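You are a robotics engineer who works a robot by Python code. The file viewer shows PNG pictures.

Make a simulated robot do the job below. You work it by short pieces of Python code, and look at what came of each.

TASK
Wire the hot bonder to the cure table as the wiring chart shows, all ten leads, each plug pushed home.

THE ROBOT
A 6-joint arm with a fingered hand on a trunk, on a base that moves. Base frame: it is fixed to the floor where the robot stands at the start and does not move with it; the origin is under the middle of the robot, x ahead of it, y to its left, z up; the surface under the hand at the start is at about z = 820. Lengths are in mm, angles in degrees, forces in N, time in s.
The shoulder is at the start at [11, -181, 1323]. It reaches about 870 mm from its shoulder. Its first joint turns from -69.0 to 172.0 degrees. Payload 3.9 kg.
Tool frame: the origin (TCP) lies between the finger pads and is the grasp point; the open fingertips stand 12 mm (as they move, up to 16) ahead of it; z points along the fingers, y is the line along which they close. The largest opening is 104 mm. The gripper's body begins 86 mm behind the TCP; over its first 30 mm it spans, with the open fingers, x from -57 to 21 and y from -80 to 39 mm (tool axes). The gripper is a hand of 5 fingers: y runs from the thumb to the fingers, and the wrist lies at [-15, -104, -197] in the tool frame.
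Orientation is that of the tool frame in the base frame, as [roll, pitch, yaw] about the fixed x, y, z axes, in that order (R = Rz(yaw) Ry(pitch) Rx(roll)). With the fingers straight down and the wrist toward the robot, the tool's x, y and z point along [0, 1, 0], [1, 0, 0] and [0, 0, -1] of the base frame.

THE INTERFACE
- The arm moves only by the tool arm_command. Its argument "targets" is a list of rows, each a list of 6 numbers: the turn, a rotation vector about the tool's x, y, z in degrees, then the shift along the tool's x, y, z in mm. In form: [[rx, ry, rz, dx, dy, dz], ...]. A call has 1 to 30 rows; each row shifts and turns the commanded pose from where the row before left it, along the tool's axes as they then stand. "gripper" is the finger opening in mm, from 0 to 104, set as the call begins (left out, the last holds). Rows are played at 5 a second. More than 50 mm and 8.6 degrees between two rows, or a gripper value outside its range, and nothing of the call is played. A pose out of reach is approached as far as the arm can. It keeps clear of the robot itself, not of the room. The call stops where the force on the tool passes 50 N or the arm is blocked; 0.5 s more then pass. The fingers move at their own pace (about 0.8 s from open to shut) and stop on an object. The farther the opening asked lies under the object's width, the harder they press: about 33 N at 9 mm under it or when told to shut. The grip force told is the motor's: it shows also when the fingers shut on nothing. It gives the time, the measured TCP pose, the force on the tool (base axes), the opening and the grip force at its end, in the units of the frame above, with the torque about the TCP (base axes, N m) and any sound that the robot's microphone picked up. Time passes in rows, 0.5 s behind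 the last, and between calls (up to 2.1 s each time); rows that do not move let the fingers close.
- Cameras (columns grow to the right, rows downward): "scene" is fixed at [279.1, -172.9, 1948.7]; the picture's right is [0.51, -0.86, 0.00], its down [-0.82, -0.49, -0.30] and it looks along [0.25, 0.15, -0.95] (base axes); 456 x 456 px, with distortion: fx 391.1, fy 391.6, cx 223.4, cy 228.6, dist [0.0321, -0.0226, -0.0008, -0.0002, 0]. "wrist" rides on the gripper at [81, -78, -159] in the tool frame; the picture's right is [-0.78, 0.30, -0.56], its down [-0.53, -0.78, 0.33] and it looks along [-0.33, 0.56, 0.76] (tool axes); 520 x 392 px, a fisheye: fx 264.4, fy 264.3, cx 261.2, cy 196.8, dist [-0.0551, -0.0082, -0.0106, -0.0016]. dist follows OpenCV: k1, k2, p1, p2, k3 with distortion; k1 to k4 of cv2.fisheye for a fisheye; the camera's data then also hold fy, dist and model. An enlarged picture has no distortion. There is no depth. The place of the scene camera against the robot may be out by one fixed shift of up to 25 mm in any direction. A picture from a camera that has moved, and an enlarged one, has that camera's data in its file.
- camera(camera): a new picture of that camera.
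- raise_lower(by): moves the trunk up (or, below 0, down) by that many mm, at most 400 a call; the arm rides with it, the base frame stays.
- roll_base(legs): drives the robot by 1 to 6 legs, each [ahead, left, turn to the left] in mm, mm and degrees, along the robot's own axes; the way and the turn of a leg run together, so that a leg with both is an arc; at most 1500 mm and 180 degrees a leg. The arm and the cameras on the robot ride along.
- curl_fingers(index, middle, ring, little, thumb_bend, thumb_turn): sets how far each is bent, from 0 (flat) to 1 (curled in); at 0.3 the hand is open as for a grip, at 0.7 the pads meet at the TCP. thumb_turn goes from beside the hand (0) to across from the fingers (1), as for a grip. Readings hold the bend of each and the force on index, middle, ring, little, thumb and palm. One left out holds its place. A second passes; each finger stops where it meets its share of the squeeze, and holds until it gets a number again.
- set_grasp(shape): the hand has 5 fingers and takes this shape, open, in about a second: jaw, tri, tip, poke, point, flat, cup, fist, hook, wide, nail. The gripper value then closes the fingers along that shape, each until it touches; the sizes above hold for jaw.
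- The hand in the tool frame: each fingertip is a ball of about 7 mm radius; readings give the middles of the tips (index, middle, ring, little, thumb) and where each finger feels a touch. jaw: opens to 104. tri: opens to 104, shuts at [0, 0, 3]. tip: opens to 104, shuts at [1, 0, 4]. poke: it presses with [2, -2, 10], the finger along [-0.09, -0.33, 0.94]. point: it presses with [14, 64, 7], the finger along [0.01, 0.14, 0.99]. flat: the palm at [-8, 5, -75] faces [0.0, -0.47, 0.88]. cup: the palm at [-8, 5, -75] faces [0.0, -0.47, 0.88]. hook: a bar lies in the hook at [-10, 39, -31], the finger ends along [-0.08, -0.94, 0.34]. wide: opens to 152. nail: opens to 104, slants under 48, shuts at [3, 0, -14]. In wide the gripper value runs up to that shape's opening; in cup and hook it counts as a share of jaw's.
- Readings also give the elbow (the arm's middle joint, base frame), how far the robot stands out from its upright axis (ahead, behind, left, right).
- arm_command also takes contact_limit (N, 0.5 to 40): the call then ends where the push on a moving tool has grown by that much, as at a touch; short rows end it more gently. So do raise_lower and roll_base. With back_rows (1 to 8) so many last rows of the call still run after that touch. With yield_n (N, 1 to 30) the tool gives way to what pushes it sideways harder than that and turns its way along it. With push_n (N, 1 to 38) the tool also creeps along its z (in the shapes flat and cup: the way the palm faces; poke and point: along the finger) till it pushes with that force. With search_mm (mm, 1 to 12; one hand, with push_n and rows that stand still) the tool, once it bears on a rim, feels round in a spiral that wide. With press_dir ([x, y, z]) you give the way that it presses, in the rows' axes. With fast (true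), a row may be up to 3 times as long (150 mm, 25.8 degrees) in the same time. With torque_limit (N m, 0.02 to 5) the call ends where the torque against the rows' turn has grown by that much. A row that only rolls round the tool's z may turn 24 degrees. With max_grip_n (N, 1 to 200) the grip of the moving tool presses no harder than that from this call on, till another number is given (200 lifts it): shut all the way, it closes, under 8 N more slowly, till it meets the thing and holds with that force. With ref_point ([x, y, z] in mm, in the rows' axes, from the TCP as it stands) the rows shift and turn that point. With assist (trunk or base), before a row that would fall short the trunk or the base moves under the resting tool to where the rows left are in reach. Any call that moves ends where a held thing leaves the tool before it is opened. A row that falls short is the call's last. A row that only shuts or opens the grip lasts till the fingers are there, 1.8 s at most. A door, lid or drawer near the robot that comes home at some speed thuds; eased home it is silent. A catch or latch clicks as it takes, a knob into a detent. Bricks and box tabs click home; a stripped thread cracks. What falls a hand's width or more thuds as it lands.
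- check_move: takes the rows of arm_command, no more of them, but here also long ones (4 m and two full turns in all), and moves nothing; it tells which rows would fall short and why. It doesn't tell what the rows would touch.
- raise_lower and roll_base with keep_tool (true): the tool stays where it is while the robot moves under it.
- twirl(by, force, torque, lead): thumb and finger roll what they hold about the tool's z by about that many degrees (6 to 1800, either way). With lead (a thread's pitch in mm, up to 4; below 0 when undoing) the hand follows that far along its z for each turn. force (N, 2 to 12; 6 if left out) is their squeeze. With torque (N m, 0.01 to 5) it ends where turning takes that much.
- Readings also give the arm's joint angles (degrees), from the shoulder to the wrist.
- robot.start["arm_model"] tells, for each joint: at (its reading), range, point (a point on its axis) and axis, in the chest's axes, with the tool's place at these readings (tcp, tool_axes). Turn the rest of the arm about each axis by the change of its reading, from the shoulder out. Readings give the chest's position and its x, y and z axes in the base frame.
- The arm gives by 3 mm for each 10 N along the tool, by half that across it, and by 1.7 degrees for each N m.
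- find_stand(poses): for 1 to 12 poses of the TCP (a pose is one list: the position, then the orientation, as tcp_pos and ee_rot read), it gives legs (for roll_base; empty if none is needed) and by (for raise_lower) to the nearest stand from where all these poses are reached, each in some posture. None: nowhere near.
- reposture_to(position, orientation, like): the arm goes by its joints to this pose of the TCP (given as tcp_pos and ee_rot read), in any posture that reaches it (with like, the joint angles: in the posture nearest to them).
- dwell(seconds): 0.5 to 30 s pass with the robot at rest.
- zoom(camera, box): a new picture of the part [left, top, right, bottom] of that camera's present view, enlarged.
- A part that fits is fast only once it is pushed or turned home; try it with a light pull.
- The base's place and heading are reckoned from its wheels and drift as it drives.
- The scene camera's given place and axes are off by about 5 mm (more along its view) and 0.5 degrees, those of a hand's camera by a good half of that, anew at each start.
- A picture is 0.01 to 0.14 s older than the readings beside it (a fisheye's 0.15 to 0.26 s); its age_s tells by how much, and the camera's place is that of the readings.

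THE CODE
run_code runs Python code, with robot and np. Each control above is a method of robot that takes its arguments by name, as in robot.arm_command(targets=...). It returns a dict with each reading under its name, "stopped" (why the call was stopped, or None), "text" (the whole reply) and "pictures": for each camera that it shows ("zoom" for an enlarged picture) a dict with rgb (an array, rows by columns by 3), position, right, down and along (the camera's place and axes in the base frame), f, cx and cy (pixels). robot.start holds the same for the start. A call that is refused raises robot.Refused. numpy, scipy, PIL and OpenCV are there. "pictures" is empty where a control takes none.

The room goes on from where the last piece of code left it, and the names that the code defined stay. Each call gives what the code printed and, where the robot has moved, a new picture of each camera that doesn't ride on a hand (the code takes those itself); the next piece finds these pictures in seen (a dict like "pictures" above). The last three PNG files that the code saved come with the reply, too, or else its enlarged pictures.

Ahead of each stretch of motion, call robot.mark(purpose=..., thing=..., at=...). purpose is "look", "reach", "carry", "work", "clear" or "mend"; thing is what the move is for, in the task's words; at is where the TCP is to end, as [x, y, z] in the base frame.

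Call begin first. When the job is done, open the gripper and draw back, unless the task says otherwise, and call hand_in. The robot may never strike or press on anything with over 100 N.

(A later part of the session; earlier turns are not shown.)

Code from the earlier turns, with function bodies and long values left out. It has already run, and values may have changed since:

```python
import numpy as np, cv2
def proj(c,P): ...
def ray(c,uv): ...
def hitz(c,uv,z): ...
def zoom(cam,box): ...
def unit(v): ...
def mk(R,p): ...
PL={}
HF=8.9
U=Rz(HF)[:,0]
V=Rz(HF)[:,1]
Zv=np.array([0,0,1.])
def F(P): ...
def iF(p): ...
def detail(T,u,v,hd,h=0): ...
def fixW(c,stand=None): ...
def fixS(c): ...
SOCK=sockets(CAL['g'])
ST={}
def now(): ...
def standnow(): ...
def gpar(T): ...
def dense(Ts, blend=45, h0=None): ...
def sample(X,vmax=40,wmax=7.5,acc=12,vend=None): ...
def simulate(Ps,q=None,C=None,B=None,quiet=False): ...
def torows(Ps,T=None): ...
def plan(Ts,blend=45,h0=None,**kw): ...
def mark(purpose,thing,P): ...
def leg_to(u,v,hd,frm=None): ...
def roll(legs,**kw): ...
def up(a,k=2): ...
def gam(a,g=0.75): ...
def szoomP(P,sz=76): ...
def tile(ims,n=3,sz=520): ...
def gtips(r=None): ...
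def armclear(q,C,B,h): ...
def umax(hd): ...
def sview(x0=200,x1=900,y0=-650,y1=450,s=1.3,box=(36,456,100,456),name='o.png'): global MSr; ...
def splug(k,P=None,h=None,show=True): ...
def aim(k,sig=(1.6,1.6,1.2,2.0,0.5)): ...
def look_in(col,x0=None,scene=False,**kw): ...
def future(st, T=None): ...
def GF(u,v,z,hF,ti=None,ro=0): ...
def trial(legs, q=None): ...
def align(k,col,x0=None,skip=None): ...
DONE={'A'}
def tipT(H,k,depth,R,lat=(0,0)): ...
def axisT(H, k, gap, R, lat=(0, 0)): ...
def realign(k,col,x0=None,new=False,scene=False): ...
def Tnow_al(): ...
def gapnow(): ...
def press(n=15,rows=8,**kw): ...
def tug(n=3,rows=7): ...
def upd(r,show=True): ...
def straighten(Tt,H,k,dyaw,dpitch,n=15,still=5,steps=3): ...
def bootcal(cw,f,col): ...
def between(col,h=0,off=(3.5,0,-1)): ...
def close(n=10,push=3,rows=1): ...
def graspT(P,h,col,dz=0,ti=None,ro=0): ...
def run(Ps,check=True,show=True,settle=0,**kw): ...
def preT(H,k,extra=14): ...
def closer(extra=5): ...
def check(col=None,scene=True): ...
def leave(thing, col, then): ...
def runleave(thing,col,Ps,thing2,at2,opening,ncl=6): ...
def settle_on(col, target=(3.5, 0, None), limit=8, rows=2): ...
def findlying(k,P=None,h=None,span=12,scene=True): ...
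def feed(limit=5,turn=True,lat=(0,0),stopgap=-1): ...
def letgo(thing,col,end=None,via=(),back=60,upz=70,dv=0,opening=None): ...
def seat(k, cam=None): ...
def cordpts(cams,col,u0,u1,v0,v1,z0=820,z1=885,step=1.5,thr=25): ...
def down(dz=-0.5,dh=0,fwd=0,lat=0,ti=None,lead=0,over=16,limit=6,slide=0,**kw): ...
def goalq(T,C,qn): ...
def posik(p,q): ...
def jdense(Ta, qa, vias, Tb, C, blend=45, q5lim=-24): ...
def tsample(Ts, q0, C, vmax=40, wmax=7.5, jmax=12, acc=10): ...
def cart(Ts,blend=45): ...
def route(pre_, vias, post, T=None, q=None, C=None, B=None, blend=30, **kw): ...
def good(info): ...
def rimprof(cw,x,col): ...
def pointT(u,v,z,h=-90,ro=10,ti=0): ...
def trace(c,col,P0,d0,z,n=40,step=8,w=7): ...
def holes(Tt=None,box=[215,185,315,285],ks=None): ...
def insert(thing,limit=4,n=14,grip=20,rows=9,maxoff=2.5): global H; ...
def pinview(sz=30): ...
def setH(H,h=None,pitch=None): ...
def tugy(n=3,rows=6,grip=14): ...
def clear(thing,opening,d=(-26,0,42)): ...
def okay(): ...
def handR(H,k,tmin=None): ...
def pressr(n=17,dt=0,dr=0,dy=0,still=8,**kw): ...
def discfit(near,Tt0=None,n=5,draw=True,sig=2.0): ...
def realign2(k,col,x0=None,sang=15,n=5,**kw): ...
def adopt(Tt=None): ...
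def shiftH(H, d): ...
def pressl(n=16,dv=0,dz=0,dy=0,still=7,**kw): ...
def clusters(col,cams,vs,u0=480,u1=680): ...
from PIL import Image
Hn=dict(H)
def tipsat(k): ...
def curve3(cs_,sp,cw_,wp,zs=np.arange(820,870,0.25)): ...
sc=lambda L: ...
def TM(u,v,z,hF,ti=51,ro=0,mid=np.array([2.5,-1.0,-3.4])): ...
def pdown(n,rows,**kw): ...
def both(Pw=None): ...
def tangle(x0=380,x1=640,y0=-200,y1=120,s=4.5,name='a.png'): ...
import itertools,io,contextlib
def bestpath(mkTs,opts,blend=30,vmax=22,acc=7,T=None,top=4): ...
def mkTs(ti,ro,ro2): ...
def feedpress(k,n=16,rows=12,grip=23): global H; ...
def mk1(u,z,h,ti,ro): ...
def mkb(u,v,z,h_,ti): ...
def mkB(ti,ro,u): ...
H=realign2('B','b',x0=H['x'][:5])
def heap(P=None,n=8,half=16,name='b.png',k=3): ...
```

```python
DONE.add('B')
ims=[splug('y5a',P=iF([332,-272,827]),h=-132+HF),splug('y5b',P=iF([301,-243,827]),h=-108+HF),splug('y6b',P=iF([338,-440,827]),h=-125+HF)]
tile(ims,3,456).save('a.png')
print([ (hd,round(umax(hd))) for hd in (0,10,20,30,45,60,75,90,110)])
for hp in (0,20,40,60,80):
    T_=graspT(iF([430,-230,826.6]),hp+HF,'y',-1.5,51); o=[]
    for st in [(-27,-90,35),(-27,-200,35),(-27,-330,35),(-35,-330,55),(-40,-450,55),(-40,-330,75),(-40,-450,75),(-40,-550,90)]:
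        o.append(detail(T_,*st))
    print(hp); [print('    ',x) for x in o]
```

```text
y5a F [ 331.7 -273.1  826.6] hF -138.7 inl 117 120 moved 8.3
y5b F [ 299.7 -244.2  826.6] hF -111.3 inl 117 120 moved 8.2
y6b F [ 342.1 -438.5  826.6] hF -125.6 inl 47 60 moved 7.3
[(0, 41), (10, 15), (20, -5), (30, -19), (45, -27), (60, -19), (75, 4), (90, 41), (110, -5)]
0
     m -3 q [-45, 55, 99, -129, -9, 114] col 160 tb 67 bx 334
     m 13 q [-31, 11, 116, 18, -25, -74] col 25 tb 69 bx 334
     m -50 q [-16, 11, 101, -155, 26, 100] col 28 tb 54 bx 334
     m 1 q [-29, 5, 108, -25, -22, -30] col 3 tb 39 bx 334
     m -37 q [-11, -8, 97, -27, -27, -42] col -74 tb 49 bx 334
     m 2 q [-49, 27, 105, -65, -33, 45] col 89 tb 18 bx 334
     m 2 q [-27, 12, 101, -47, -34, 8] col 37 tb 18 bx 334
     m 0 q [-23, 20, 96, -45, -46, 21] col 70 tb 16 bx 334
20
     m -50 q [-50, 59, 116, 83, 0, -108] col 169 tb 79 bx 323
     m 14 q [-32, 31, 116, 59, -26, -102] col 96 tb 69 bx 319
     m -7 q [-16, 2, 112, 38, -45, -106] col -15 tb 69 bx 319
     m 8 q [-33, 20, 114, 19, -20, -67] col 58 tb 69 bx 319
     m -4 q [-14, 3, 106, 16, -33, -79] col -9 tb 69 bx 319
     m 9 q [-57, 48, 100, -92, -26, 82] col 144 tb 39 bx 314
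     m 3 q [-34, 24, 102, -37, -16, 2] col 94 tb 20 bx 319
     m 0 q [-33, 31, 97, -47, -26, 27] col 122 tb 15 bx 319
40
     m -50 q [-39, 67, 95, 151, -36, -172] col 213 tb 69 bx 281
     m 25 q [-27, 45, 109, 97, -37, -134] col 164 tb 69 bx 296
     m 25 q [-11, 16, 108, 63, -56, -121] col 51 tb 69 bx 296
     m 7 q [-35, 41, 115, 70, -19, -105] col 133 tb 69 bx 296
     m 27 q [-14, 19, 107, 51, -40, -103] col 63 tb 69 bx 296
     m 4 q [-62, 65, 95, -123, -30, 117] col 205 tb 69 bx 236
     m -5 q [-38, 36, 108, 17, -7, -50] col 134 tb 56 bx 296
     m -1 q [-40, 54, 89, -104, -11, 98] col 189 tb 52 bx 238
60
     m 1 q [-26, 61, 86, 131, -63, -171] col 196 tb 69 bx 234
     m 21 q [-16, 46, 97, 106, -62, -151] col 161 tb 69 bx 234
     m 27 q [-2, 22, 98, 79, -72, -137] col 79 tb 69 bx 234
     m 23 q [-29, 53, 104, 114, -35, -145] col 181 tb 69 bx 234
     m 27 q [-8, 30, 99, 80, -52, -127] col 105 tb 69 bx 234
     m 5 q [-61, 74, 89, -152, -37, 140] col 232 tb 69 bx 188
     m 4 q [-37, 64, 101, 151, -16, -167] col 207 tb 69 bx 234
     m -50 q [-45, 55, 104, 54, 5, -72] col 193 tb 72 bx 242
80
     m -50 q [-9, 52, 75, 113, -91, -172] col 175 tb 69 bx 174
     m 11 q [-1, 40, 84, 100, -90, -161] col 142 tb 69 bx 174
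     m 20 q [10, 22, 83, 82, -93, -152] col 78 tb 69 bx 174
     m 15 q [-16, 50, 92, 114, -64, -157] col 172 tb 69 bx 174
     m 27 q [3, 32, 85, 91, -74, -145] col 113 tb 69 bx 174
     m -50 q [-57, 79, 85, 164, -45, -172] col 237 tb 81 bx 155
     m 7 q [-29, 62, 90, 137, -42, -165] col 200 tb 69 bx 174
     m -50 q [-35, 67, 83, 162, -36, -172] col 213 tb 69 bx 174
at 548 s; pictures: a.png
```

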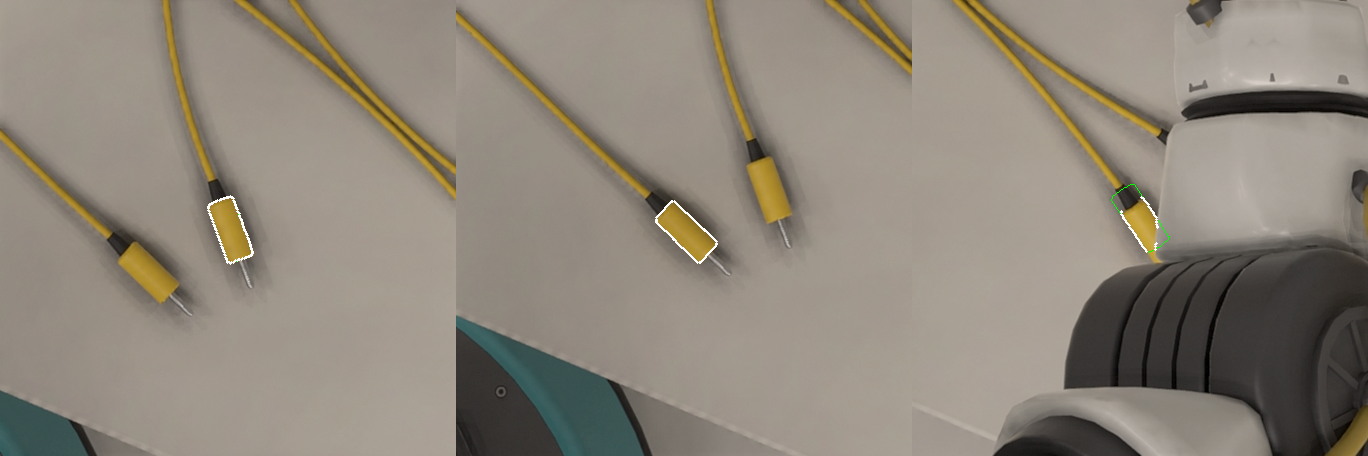

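```python
P6,h6=PL['y6a']; print(F(P6),h6-HF); P6=iF([377,-458,826.6]); h6=-101+HF; PL['y6a']=(P6,h6)
print(detail(graspT(P6,h6,'y',-1.5,51),*standnow()))
for st in [(-27,-330,35),(-27,-350,33),(-27,-370,33)]:
    print(st,'ride->',F(future(st,graspT(P6,h6,'y',20,51))[0][:3,3]).round())
    for ro in (-10,):
        ST['roll']=ro; Hy=dict(Hn); Hy['col']='y'; print('  K',detail(axisT(Hy,'K',-8,handR(Hy,'K')),*st)); print('  H',detail(axisT(Hy,'H',-8,handR(Hy,'H')),*st))
    ST['roll']=0; print('  T5',detail(axisT(Hy,'T5',-8,handR(Hy,'T5')),*st)); print('  T6',detail(axisT(Hy,'T6',-8,handR(Hy,'T6')),*st))
    for p in ((350,-850,900,-103,51),(330,-950,900,-103,51),(350,-850,1050,-103,65)): print('  ',p,detail(GF(*p),*st))
```

```text
[ 377.2 -457.8  830. ] -103.41582064269679
m 3 q [-35, 27, 102, -36, -84, 51] col 106 tb 20 bx 319
(-27, -330, 35) ride-> [ 375. -684.  850.]
  K m 20 q [12, 57, 43, 110, -46, -145] col 191 tb 125 bx 45
  H m 20 q [5, 53, 64, 92, -35, -121] col 179 tb 125 bx 46
  T5 m 13 q [43, 2, 40, 27, -25, -94] col 62 tb 110 bx 40
  T6 m 17 q [36, 6, 51, 30, -30, -93] col 46 tb 110 bx 40
   (350, -850, 900, -103, 51) m -50 q [-66, 88, 114, 5, -85, 115] col 214 tb 135 bx 248
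   (330, -950, 900, -103, 51) m -50 q [-66, 83, 100, 0, -75, 118] col 243 tb 110 bx 224
   (350, -850, 1050, -103, 65) m -50 q [-55, 54, 121, -21, -115, 57] col 139 tb 113 bx 357
(-27, -350, 33) ride-> [ 362. -718.  850.]
  K m 20 q [13, 54, 49, 102, -44, -139] col 184 tb 125 bx 45
  H m 20 q [9, 48, 66, 82, -38, -117] col 169 tb 125 bx 46
  T5 m 5 q [52, -1, 23, 33, -18, -102] col 101 tb 110 bx 40
  T6 m 15 q [41, 2, 42, 29, -27, -96] col 57 tb 110 bx 40
   (350, -850, 900, -103, 51) m -50 q [-66, 86, 115, 3, -85, 108] col 205 tb 134 bx 270
   (330, -950, 900, -103, 51) m -50 q [-66, 81, 104, 0, -74, 110] col 242 tb 111 bx 253
   (350, -850, 1050, -103, 65) m -50 q [-56, 63, 126, -14, -115, 65] col 137 tb 142 bx 348
(-27, -370, 33) ride-> [ 362. -738.  850.]
  K m 20 q [11, 53, 54, 98, -42, -133] col 181 tb 125 bx 45
  H m 20 q [10, 46, 68, 77, -38, -113] col 164 tb 125 bx 46
  T5 m -50 q [52, -3, 23, 23, -17, -92] col 95 tb 115 bx 46
  T6 m 12 q [45, 1, 35, 29, -24, -97] col 71 tb 110 bx 40
   (350, -850, 900, -103, 51) m -50 q [-65, 63, 116, -9, -91, 84] col 178 tb 102 bx 349
   (330, -950, 900, -103, 51) m -50 q [-66, 82, 107, 0, -78, 110] col 243 tb 116 bx 259
   (350, -850, 1050, -103, 65) m -50 q [-50, 47, 122, -30, -115, 43] col 120 tb 113 bx 372
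at 548 s; pictures: none, as the robot has not moved
```

```python
cs=fixS(seen['scene']); print('corner',F(hitz(cs,np.array([437.,447.]),820)),F(hitz(cs,np.array([455.,345.]),820)),F(hitz(cs,np.array([43.,288.]),820)))
h6=-103+HF; PL['y6a']=(P6,h6); T=now(); Tpre=graspT(P6,h6,'y',dz=36,ti=51)
def mk6(ti,ro,h_,u): return [mk(T[:3,:3],T[:3,3]-3*U-3*V+8*Zv),mk(T[:3,:3],T[:3,3]-10*U-3*V+24*Zv),GF(660,-335,915,-8,42,-14),GF(u,-385,925,h_,ti,ro),GF(400,-440,900,-98,48,0),Tpre]
out=bestpath(mk6,itertools.product((36,44),(-25,-12,0),(-45,-60),(540,580)),blend=30,vmax=40,acc=9,top=6)
```

```text
corner [ 242.2 -806.9  820. ] [ 509.7 -797.5  820. ] [221.9 337.6 820. ]
(36, -25, -60, 580) n 21 dq 24 q5 31 tb 58 bx 50 col 112 [25. 54. 25. 86. 22. 72.]
(44, -25, -60, 580) n 21 dq 24 q5 31 tb 58 bx 50 col 112 [26. 54. 26. 86. 22. 72.]
(44, -12, -60, 580) n 20 dq 25 q5 30 tb 58 bx 50 col 112 [26. 54. 26. 86. 22. 72.]
(44, -25, -60, 540) n 21 dq 25 q5 30 tb 58 bx 50 col 112 [26. 54. 25. 86. 22. 72.]
(44, 0, -60, 580) n 20 dq 25 q5 26 tb 58 bx 50 col 112 [26. 54. 26. 86. 22. 72.]
(44, -25, -45, 580) n 20 dq 25 q5 31 tb 58 bx 50 col 112 [20. 54. 25. 86. 22. 72.]
at 548 s; pictures: none, as the robot has not moved
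```

```python
Ts=mk6(44,-12,-60,580); Ts[2]=GF(660,-335,912,-2,41,-16)
Ps=sample(dense([T]+Ts,blend=30),vmax=36,acc=8); info=simulate(Ps); print(np.abs(np.diff(info['Q'],axis=0)).max(1).round()); print(good(info))
```

```text
sim n=21 err 0.0 dq 23 col 112 tb 58 bx 50 |q5| 29 jm [26, 54, 26, 86, 22, 72] end [-37, 31, 110, -31, -92, 50]
[ 1.  5. 13. 23. 20. 18. 14. 10.  7.  7.  7.  6. 10.  7.  6.  5.  4.  5.  4.  2.  1.]
True
at 548 s; pictures: none, as the robot has not moved
```

```python
mark('clear','blue plug in B',Ts[2][:3,3]); rows=torows([T,T]+Ps)
r=upd(robot.arm_command(targets=rows[:6],gripper=23)); mark('reach','yellow lead plug for socket K',graspT(P6,h6,'y',-1.5,51)[:3,3])
Ps,info=plan(Ts[3:],blend=30,vmax=36,acc=12); assert good(info)
r=run(Ps,settle=1); im=findlying('y6a',span=8)
tile([im,up(gam(szoomP(SOCK['B']-25*U,16)['rgb']))],2,700).save('a.png'); up(gam(robot.camera(camera='wrist')['pictures']['wrist']['rgb'])).save('w.png')
```

```text
t=550.8 stop=None tcpF=[654.9, -337.5, 912.3] g=[-5, 41, -16] f=[0.5, 0.1, -0.5] w=24.1 gf=0.1 ff=[0.0, 0.1] 
sim n=17 err 0.0 dq 18 col 112 tb 58 bx 116 |q5| 29 jm [26, 54, 26, 107, 22, 113] end [-37, 31, 110, -31, -92, 50]
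t=555.4 stop=None tcpF=[378.5, -451.1, 864.8] g=[-103, 51, 0] f=[-1.1, 0.1, 1.4] w=24.1 gf=0.2 ff=[0.0, 0.0] 
y6a F [ 378.8 -459.9  827.2] hF -101.8 107 107 [0.5 1.4 0.6 0.4]
at 555 s; pictures: scene, a.png, w.png
```

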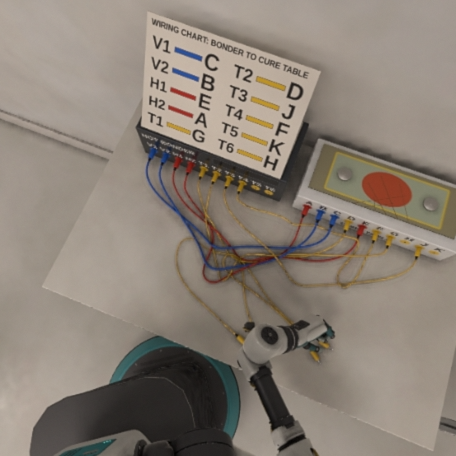

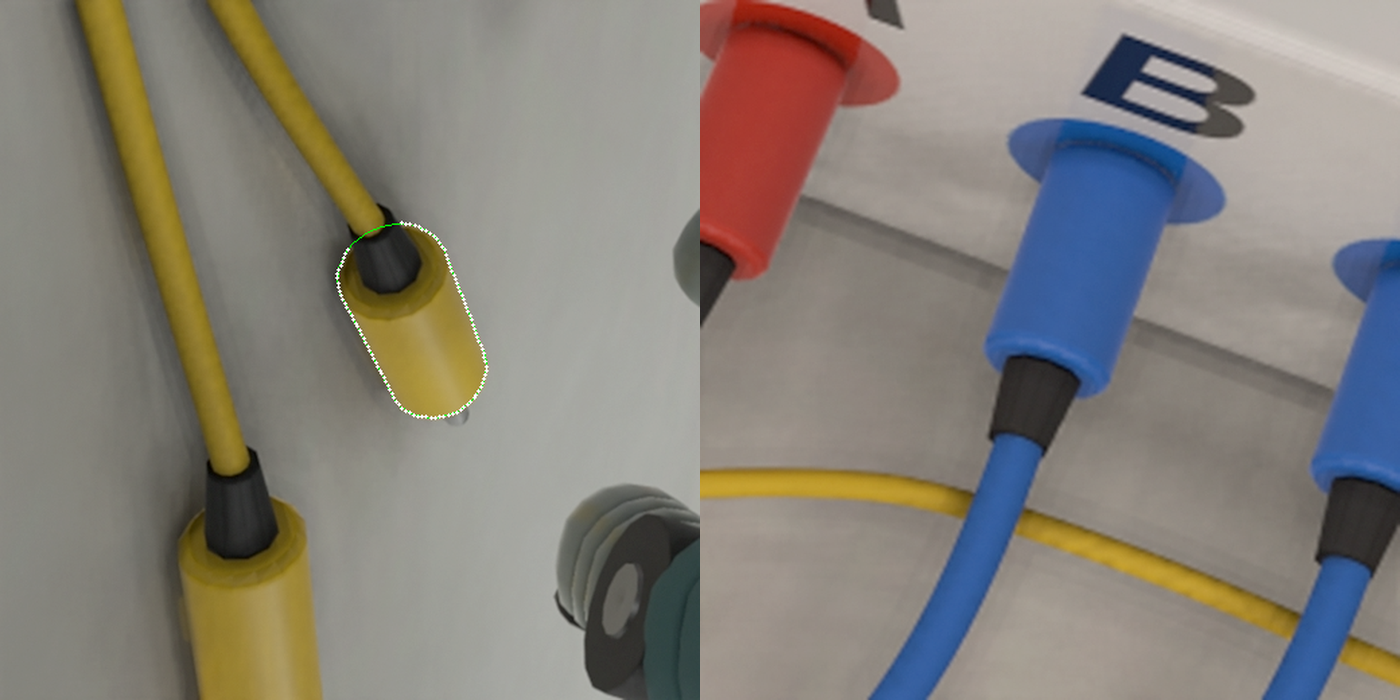

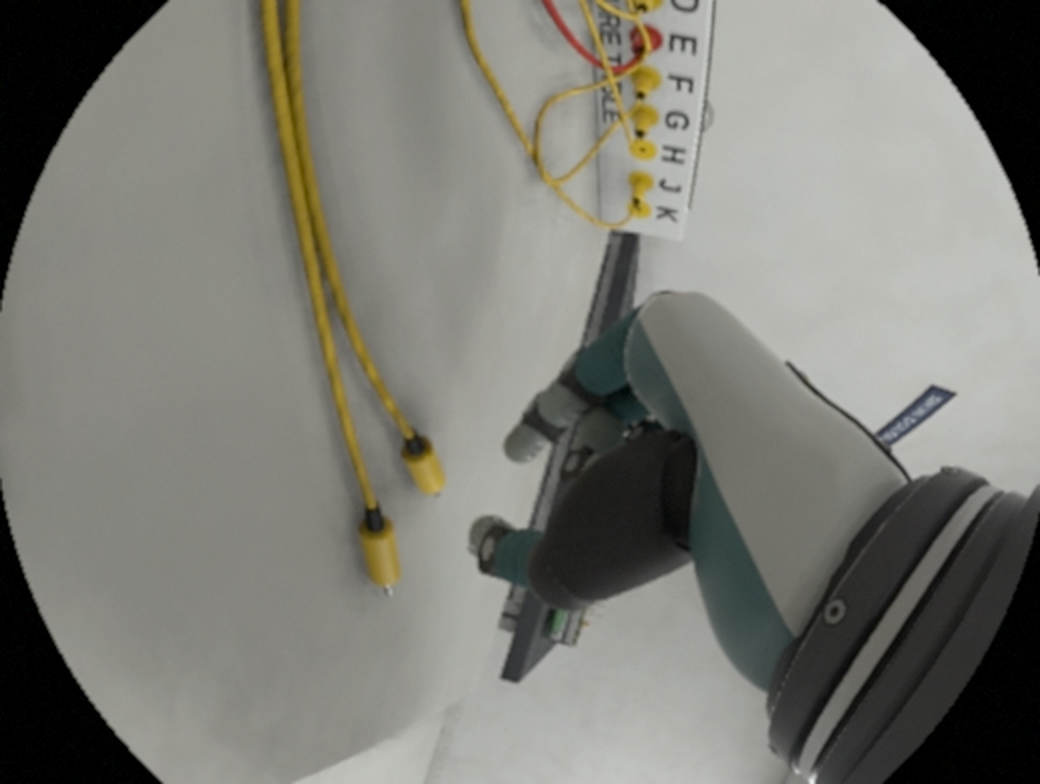

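```python
CW0=fixW(robot.camera(camera='wrist')['pictures']['wrist'])
k_,f_,Tt_,c_=ST['aim']; f_=dict(f_); f_['P']=np.r_[f_['P'][:2],826.8]; ST['aim']=(k_,f_,Tt_,c_)
im=down(ti=51,dz=-1.8,over=14)
if okay():
    r=close(12,4,3); H=look_in('y'); gt=gtips(); print('below tips',H['P'][2]-(gt[0]+gt[4])[2]/2)
both()
```

```text
t=557.5 stop=None tcpF=[380.8, -451.1, 829.5] g=[-102, 51, 0] f=[0.3, 0.2, 1.3] w=24.0 gf=0.1 ff=[2.3, 0.2] 
plug from between the tips [4.8, -1.0, -1.4] h 0.7 inl 85 86 tips [[-4.6, 20.4, 1.1], [-5.0, -18.4, 1.8]] [[2.5, 20.8, 13.1], None, None, None, None]
ok True
okay True [ 4.8 -1.  -1.4]
t=558.8 stop=None tcpF=[382.1, -451.4, 829.8] g=[-102, 51, 0] f=[1.6, -1.0, 4.3] w=7.3 gf=11.7 ff=[15.3, 10.4] [('mean force', [1.6, -0.6, 5.0])]
in hand: P [7.21, -1.95, -4.55] h -1.1+-0.5 pitch -5.0+-0.3 front [21.15, -2.21, -5.77] grip 19.4 mid [2.0, -1.9, -2.3] inl 94/94 (w52 s0 b21 c21) off [-0.0, -0.0, 0.0]
below tips -2.2508959313409704
at 559 s; pictures: scene, a.png
```

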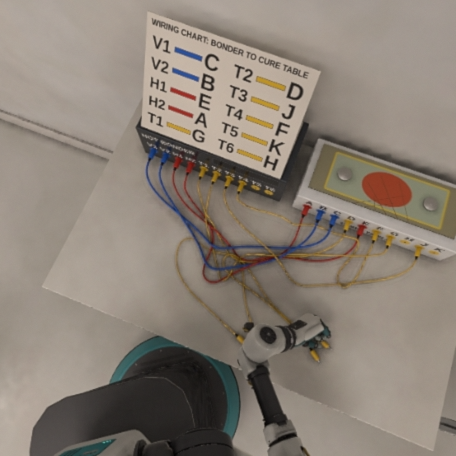

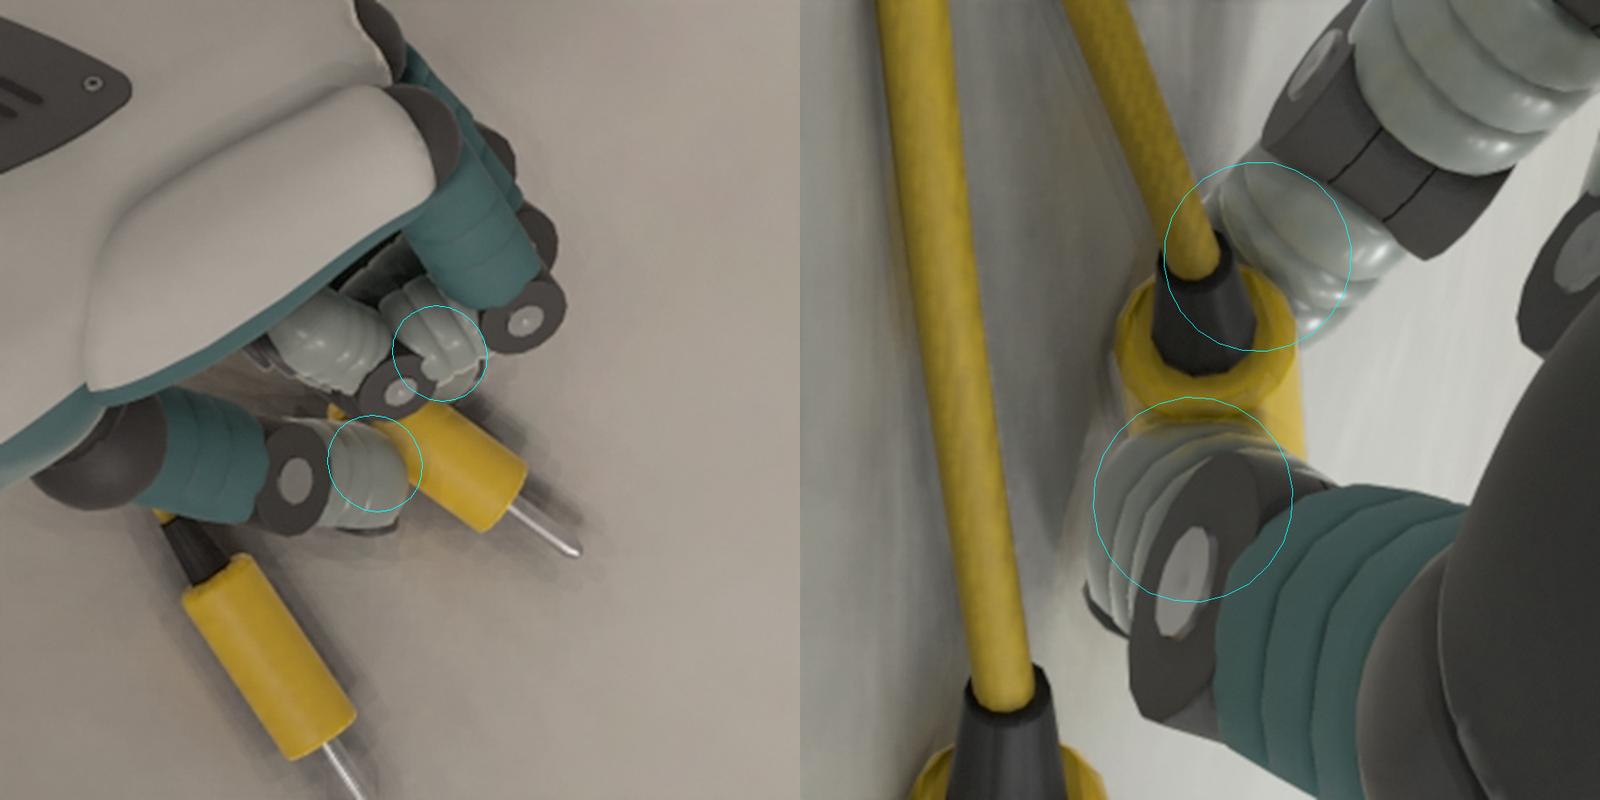

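```python
Tn=now(); mark('carry','yellow lead: draw it out of the heap, then to socket K',iF([215,-905,855]))
r=run([mk(Tn[:3,:3],Tn[:3,3]+d*Zv) for d in (3,8,15,22,26)],max_grip_n=14); H=look_in('y',x0=H['x'][:5]); gt=gtips(); print('below tips',H['P'][2]-(gt[0]+gt[4])[2]/2, 'elbow',F(np.array(r['elbow'])))
st=(-24,-330,31); print(F(future(st)[0][:3,3]))
if H['n']>70 and H['P'][2]-(gt[0]+gt[4])[2]/2>-2.8:
    r=roll([leg_to(*st)]); H=look_in('y',x0=H['x'][:5]); print('elbow',F(np.array(r['elbow']))); sview(x0=100,y0=-800,y1=300)
    CW1=fixW(robot.camera(camera='wrist')['pictures']['wrist']); up(gam(CW1['rgb'])).save('w.png')
```

```text
t=560.2 stop=None tcpF=[379.2, -452.1, 854.5] g=[-102, 51, 0] f=[0.1, 1.1, 0.1] w=7.7 gf=6.3 ff=[6.3, 6.2] 
in hand: P [6.55, -3.21, -5.18] h -4.7+-0.7 pitch -4.9+-0.5 front [20.45, -4.36, -6.37] grip 19.0 mid [1.8, -2.4, -3.2] inl 75/93 (w54 s0 b21 c18) off [-0.0, -0.0, -0.0]
below tips -2.023010016959189 elbow [  60.9 -459.4 1072. ]
[ 353.2 -711.7  854.5]
t=562.8 stop=None tcpF=[352.6, -710.2, 855.0] g=[-106, 51, 0] f=[0.8, -0.4, -0.8] w=8.5 gf=6.5 ff=[6.2, 6.3] 
stand [ -20.7 -325.6   30.8]
in hand: P [5.91, -1.78, -4.51] h 3.6+-0.4 pitch -6.7+-0.3 front [19.78, -0.89, -6.14] grip 18.2 mid [1.9, -1.9, -2.7] inl 98/107 (w65 s0 b21 c21) off [-0.0, -0.0, -0.0]
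elbow [  27.7 -695.1 1073.5]
at 563 s; pictures: scene, o.png, w.png
```

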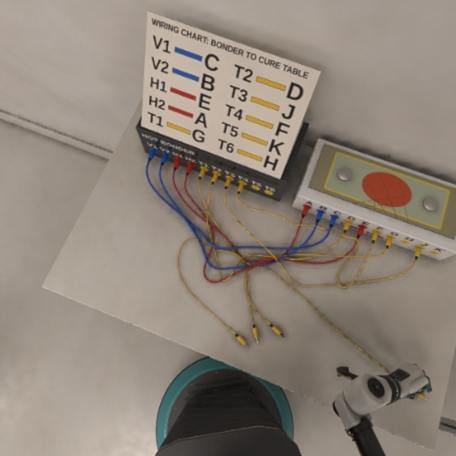

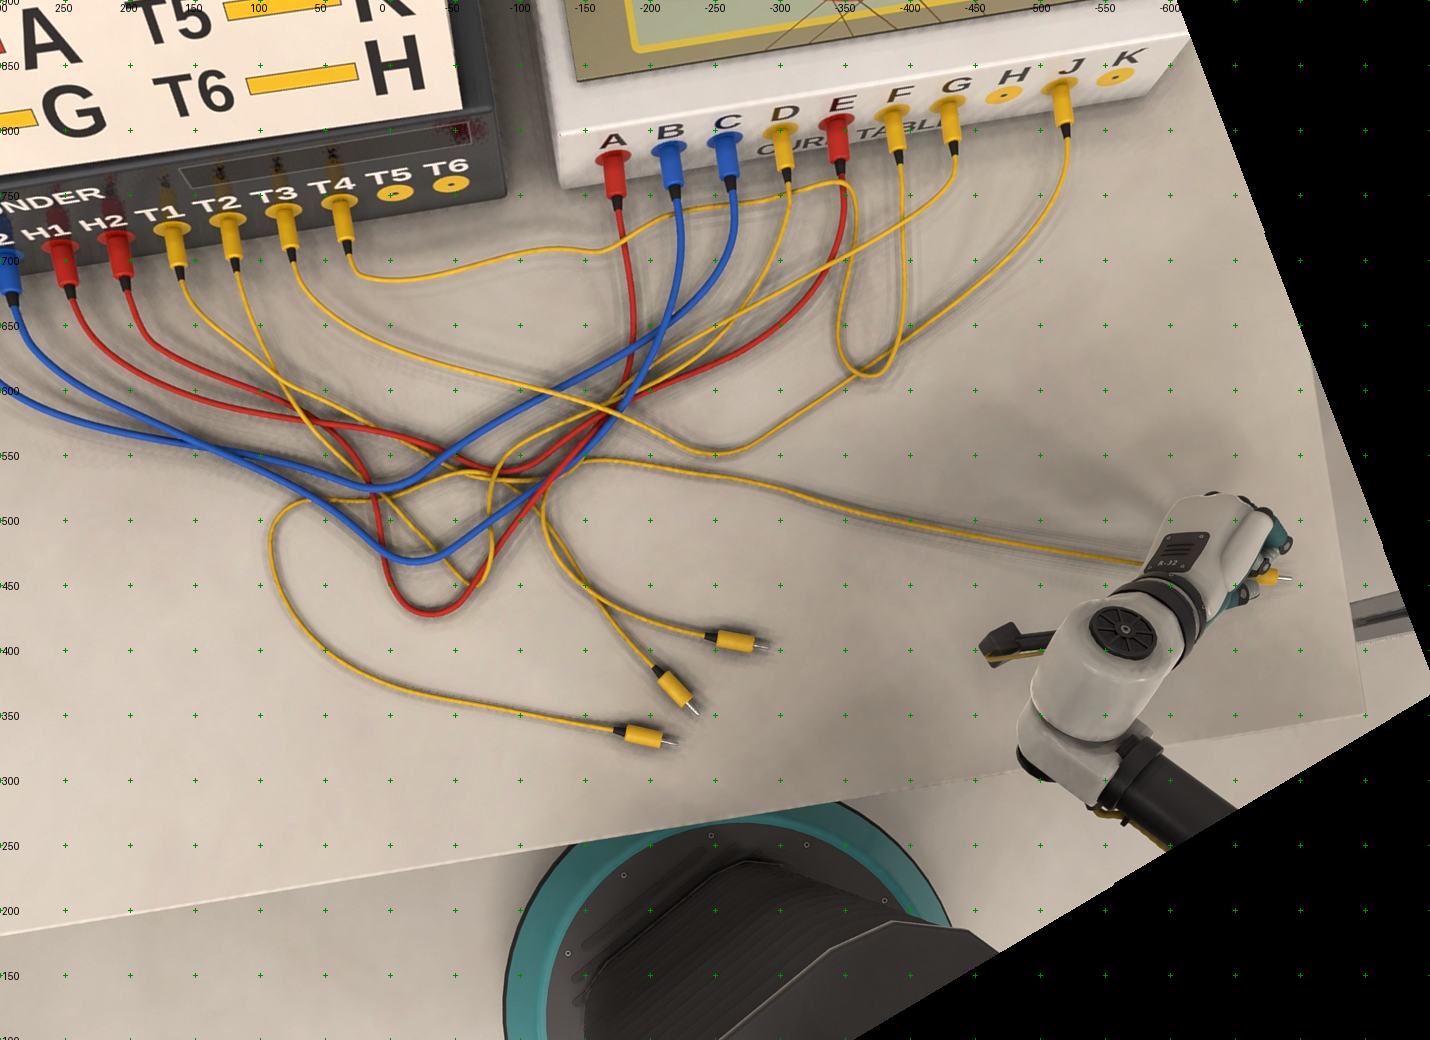

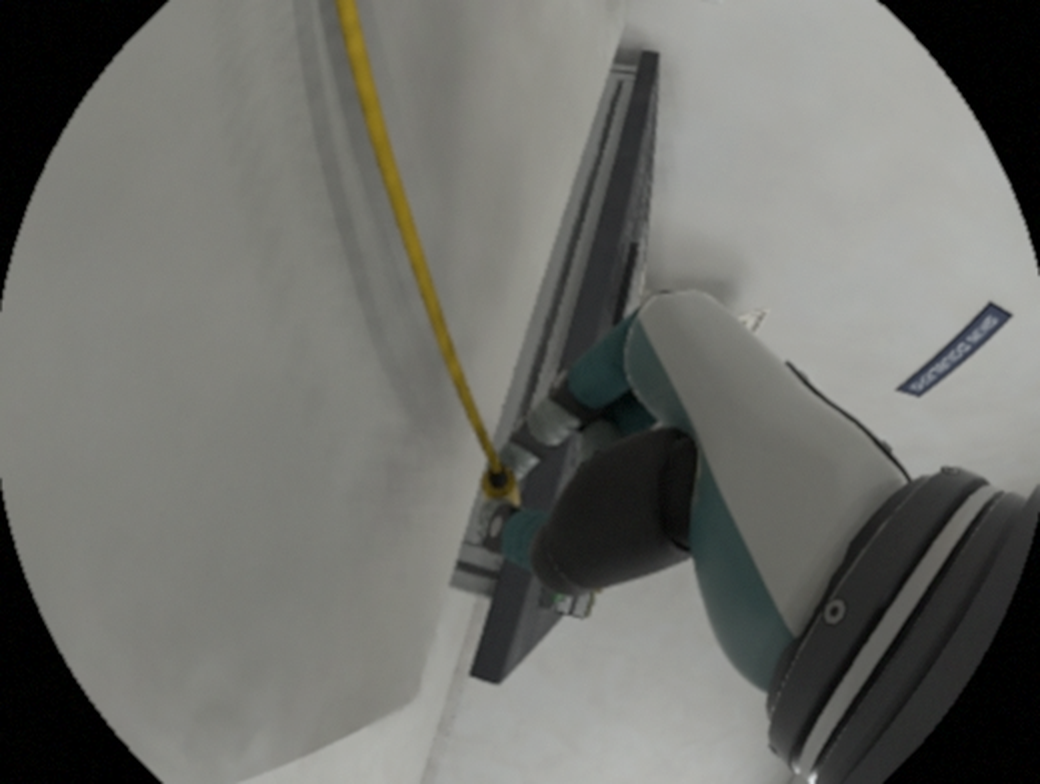

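```python
def tri2(c0,p0,c1,p1):
    A=np.zeros((3,3)); b=np.zeros(3)
    for c,p in ((c0,p0),(c1,p1)):
        d=ray(c,np.array(p,float)); d=unit(np.ravel(d[-1] if isinstance(d,tuple) else d)); M=np.eye(3)-np.outer(d,d); A+=M; b+=M@c['position']
    X=np.linalg.solve(A,b); return F(X).round(),[np.round(proj(c,X[None])[0]-p,1).tolist() for c,p in ((c0,p0),(c1,p1))]
print(F(CW0['position']),F(CW1['position']))
print(tri2(CW0,np.array([502,678])/2,CW1,np.array([471,674])/2)); print(tri2(CW0,np.array([518,683])/2,CW1,np.array([498,685])/2))
print('leg',tri2(CW0,np.array([499,626])/2,CW1,np.array([449,586])/2))
a=up(gam(CW0['rgb'][280:360,230:310]),8); b=up(gam(CW1['rgb'][280:360,215:295]),8); 
tile([a,b,up(gam(zoom('scene',[380,380,456,456])['rgb']))],3,620).save('a.png'); heap(iF([510,-190,828]),half=24)
```

```text
[ 339.8 -266.5  904.2] [ 327.4 -523.8  894.2]
(array([ 235., -910.,  827.]), [[-0.1, -0.1], [0.1, 0.1]])
(array([ 236., -900.,  849.]), [[0.2, 0.2], [-0.4, -0.3]])
leg (array([ 306., -792.,  823.]), [[-0.0, 0.0], [0.0, -0.1]])
at 563 s; pictures: a.png, b.png
```

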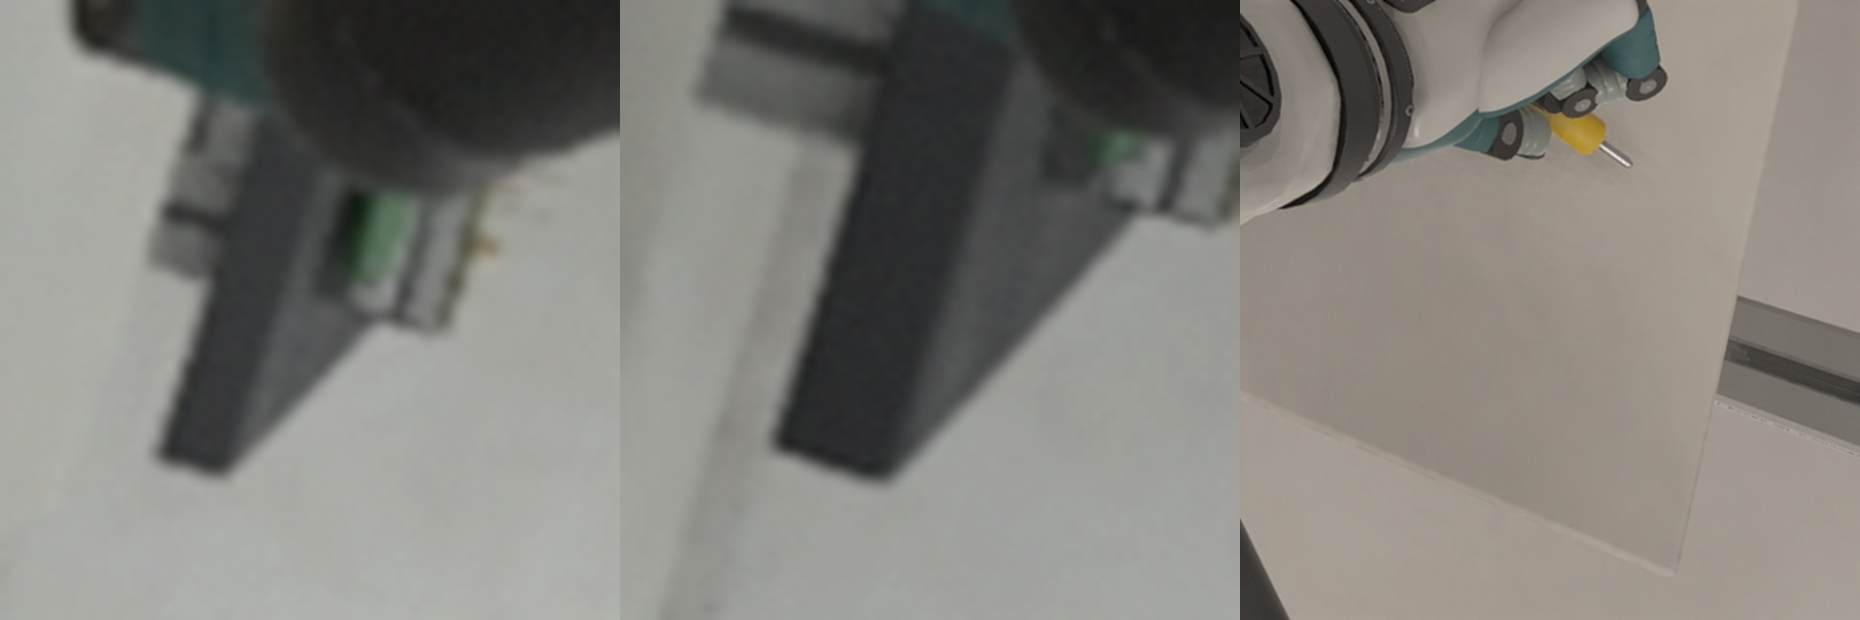

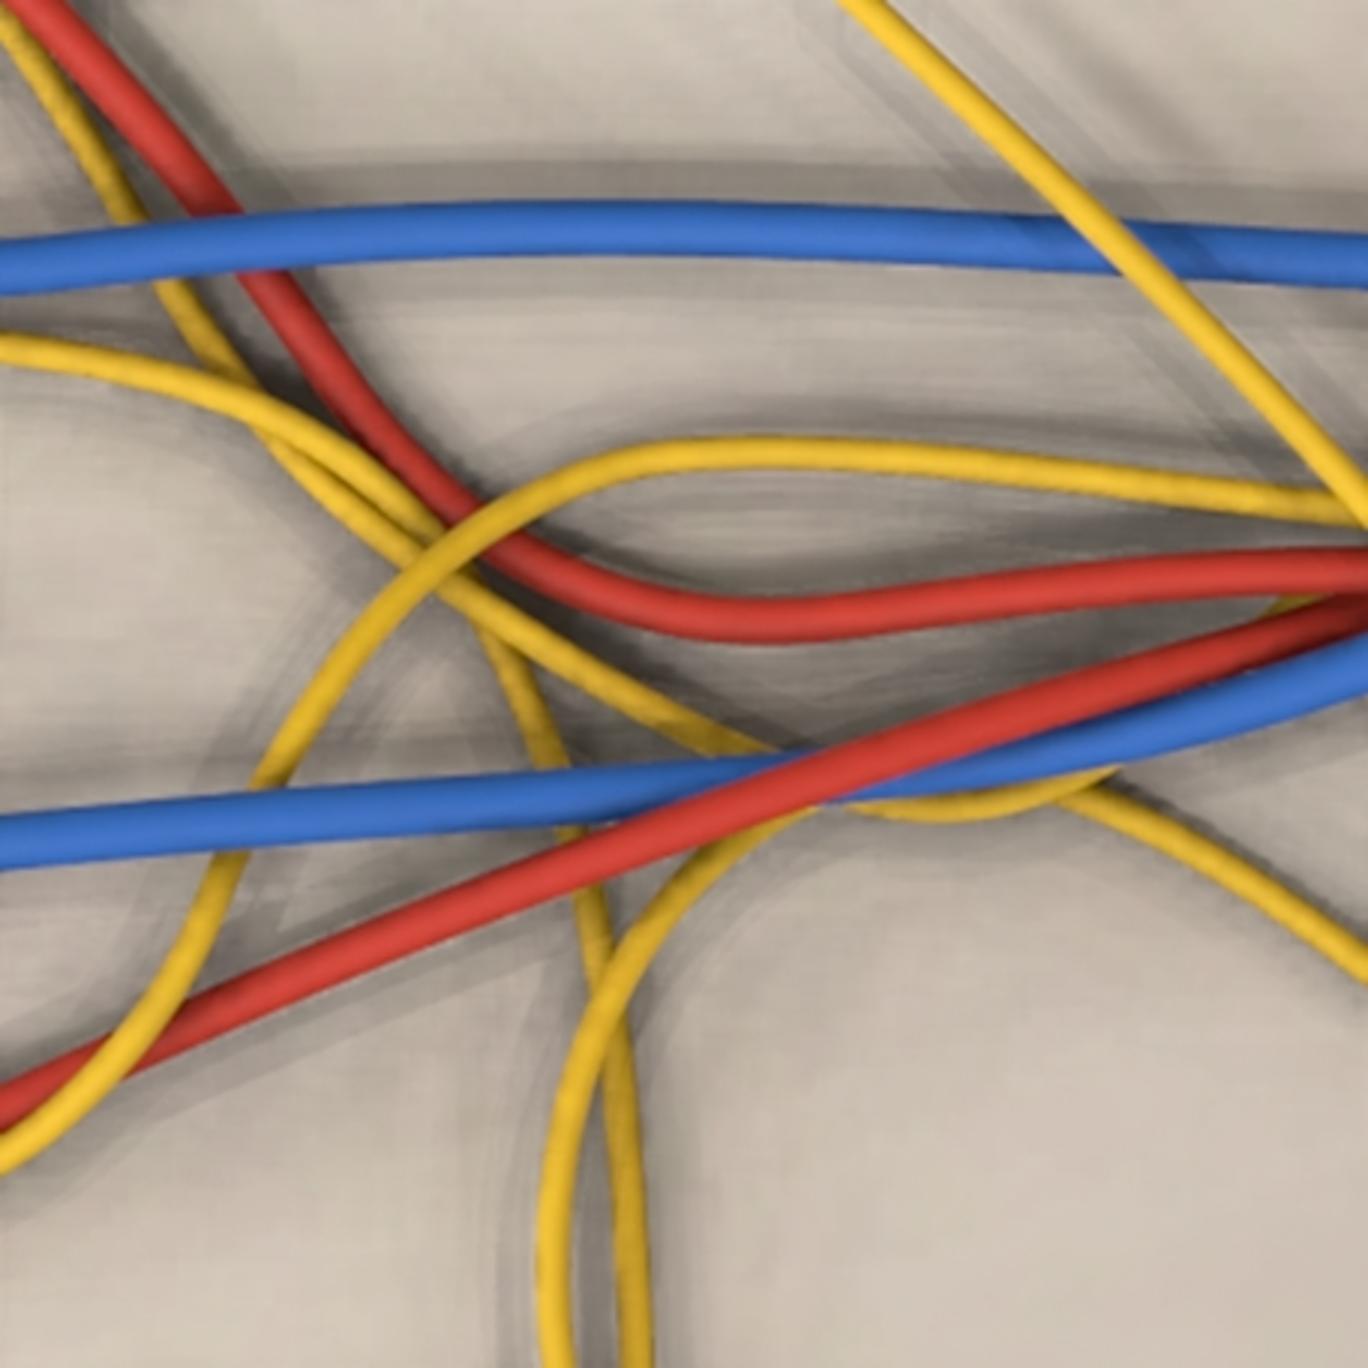

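```python
for ro in (-6,-10,-15):
    ST['roll']=ro; print(ro,detail(axisT(H,'K',-9,handR(H,'K')),*standnow()))
ST['roll']=-10; Tp=preT(H,'K',12); print(F(Tp[:3,3]),gpar(Tp))
def mkK(ti,ro,z,h2): return [GF(400,-700,z-15,-92,50,0),GF(520,-685,z,h2,ti,ro),GF(640,-668,892,-12,(ti+50)/2,(ro-10)/2),Tp]
out=bestpath(mkK,itertools.product((40,50),(-25,-12),(900,925),(-45,-60)),blend=40,vmax=30,acc=7,top=6)
```

```text
-6 m 22 q [16, 53, 43, 110, -44, -147] col 184 tb 112 bx 49
-10 m 22 q [13, 53, 50, 104, -40, -141] col 182 tb 117 bx 49
-15 m 22 q [10, 53, 56, 94, -37, -134] col 180 tb 122 bx 50
[ 683.9 -662.9  868.3] [  6.5  54.3 -10. ]
(40, -25, 900, -60) n 20 dq 25 q5 23 tb 50 bx 82 col 111 [23. 53. 30. 56. 25. 37.]
(50, -25, 900, -60) n 20 dq 30 q5 18 tb 50 bx 82 col 111 [27. 53. 31. 56. 25. 37.]
(50, -25, 925, -60) n 20 dq 31 q5 18 tb 50 bx 82 col 111 [21. 53. 26. 56. 25. 37.]
(50, -12, 900, -60) n 19 dq 43 q5 9 tb 50 bx 82 col 111 [24. 53. 32. 56. 25. 37.]
(40, -12, 925, -45) n 20 dq 31 q5 5 tb 50 bx 82 col 111 [  7.  53.  25. 107.  25. 106.]
(50, -25, 900, -45) n 20 dq 31 q5 18 tb 50 bx 82 col 111 [15. 53. 31. 56. 25. 37.]
at 563 s; pictures: none, as the robot has not moved
```

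```python
def mkK(u,h2,ti,ro,ro3,ti3,z): return [GF(410,-700,880,-96,48,0),GF(u,-680,z,h2,ti,ro),GF(645,-668,888,-14,ti3,ro3),Tp]
out=bestpath(mkK,itertools.product((550,590),(-55,-70),(38,48),(-25,-10),(-28,-18),(40,50),(890,)),blend=40,vmax=30,acc=7,top=8)
```

```text
(550, -55, 48, -25, -28, 40, 890) n 22 dq 16 q5 28 tb 50 bx 82 col 111 [30. 53. 34. 56. 25. 37.]
(550, -55, 38, -25, -28, 40, 890) n 22 dq 16 q5 28 tb 50 bx 82 col 111 [29. 53. 33. 56. 25. 37.]
(590, -55, 48, -25, -28, 40, 890) n 22 dq 16 q5 28 tb 50 bx 82 col 111 [30. 53. 34. 56. 25. 37.]
(590, -55, 38, -10, -28, 40, 890) n 22 dq 16 q5 28 tb 50 bx 82 col 111 [30. 53. 34. 56. 25. 37.]
(590, -55, 48, -10, -28, 40, 890) n 22 dq 16 q5 28 tb 50 bx 82 col 111 [30. 53. 34. 56. 25. 37.]
(590, -55, 38, -25, -28, 40, 890) n 22 dq 16 q5 28 tb 50 bx 82 col 111 [30. 53. 34. 56. 25. 37.]
(550, -70, 48, -25, -28, 40, 890) n 22 dq 16 q5 28 tb 50 bx 82 col 111 [30. 53. 34. 56. 25. 37.]
(590, -70, 38, -25, -28, 40, 890) n 23 dq 16 q5 28 tb 50 bx 82 col 111 [30. 53. 34. 56. 25. 37.]
at 563 s; pictures: none, as the robot has not moved
```

```python
mark('carry','yellow lead plug to socket K',Tp[:3,3])
Ps,info=plan(mkK(555,-55,44,-22,-28,41,890),blend=40,vmax=30,acc=7); assert good(info)
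r=run(Ps,settle=2); Tt=discfit(SOCK['K'],n=6,sig=8); adopt(Tt)
H=realign2('K','y',x0=H['x'][:5])
tile([H['im'][0],pinview(),holes()],3,620).save('a.png'); sview(x0=100,y0=-800,y1=300)
```

```text
sim n=21 err 0.0 dq 17 col 111 tb 50 bx 82 |q5| 28 jm [30, 53, 34, 56, 25, 37] end [-1, 58, 64, 108, -32, -135]
t=568.2 stop=None tcpF=[685.4, -665.3, 868.8] g=[-2, 54, -10] f=[0.0, -0.5, -0.8] w=7.8 gf=6.6 ff=[6.6, 6.5] [('mean force', [-0.0, -0.0, -0.1])]
discfit [('K', 11), ('J', 33), ('H', 8), ('G', 24), ('F', 40), ('E', 35)] inl 139 151 x [-1.28, -1.03, -1.19, -0.01, -0.01, -0.06] tcp shift [-1.57, -0.42, -1.18]
discfit [('K', 11), ('J', 33), ('H', 8), ('G', 24), ('F', 41)] inl 105 117 x [-0.79, -0.65, 0.17, 0.0, -0.05, 0.02] tcp shift [-0.24, 0.13, -1.15]
in hand: P [7.84, -1.39, -5.9] h -3.2+-0.5 pitch -7.4+-0.4 front [21.7, -2.17, -7.7] grip 20.0 mid [2.2, -0.9, -3.0] inl 75/91 (w49 s0 b21 c21) off [0.0, 0.0, 0.0]
K shoulder [-21.95, -4.74, -1.82] tip [-10.02, -5.99, -1.77] yaw -6.0 pitch 0.3
at 568 s; pictures: scene, a.png, o.png
```

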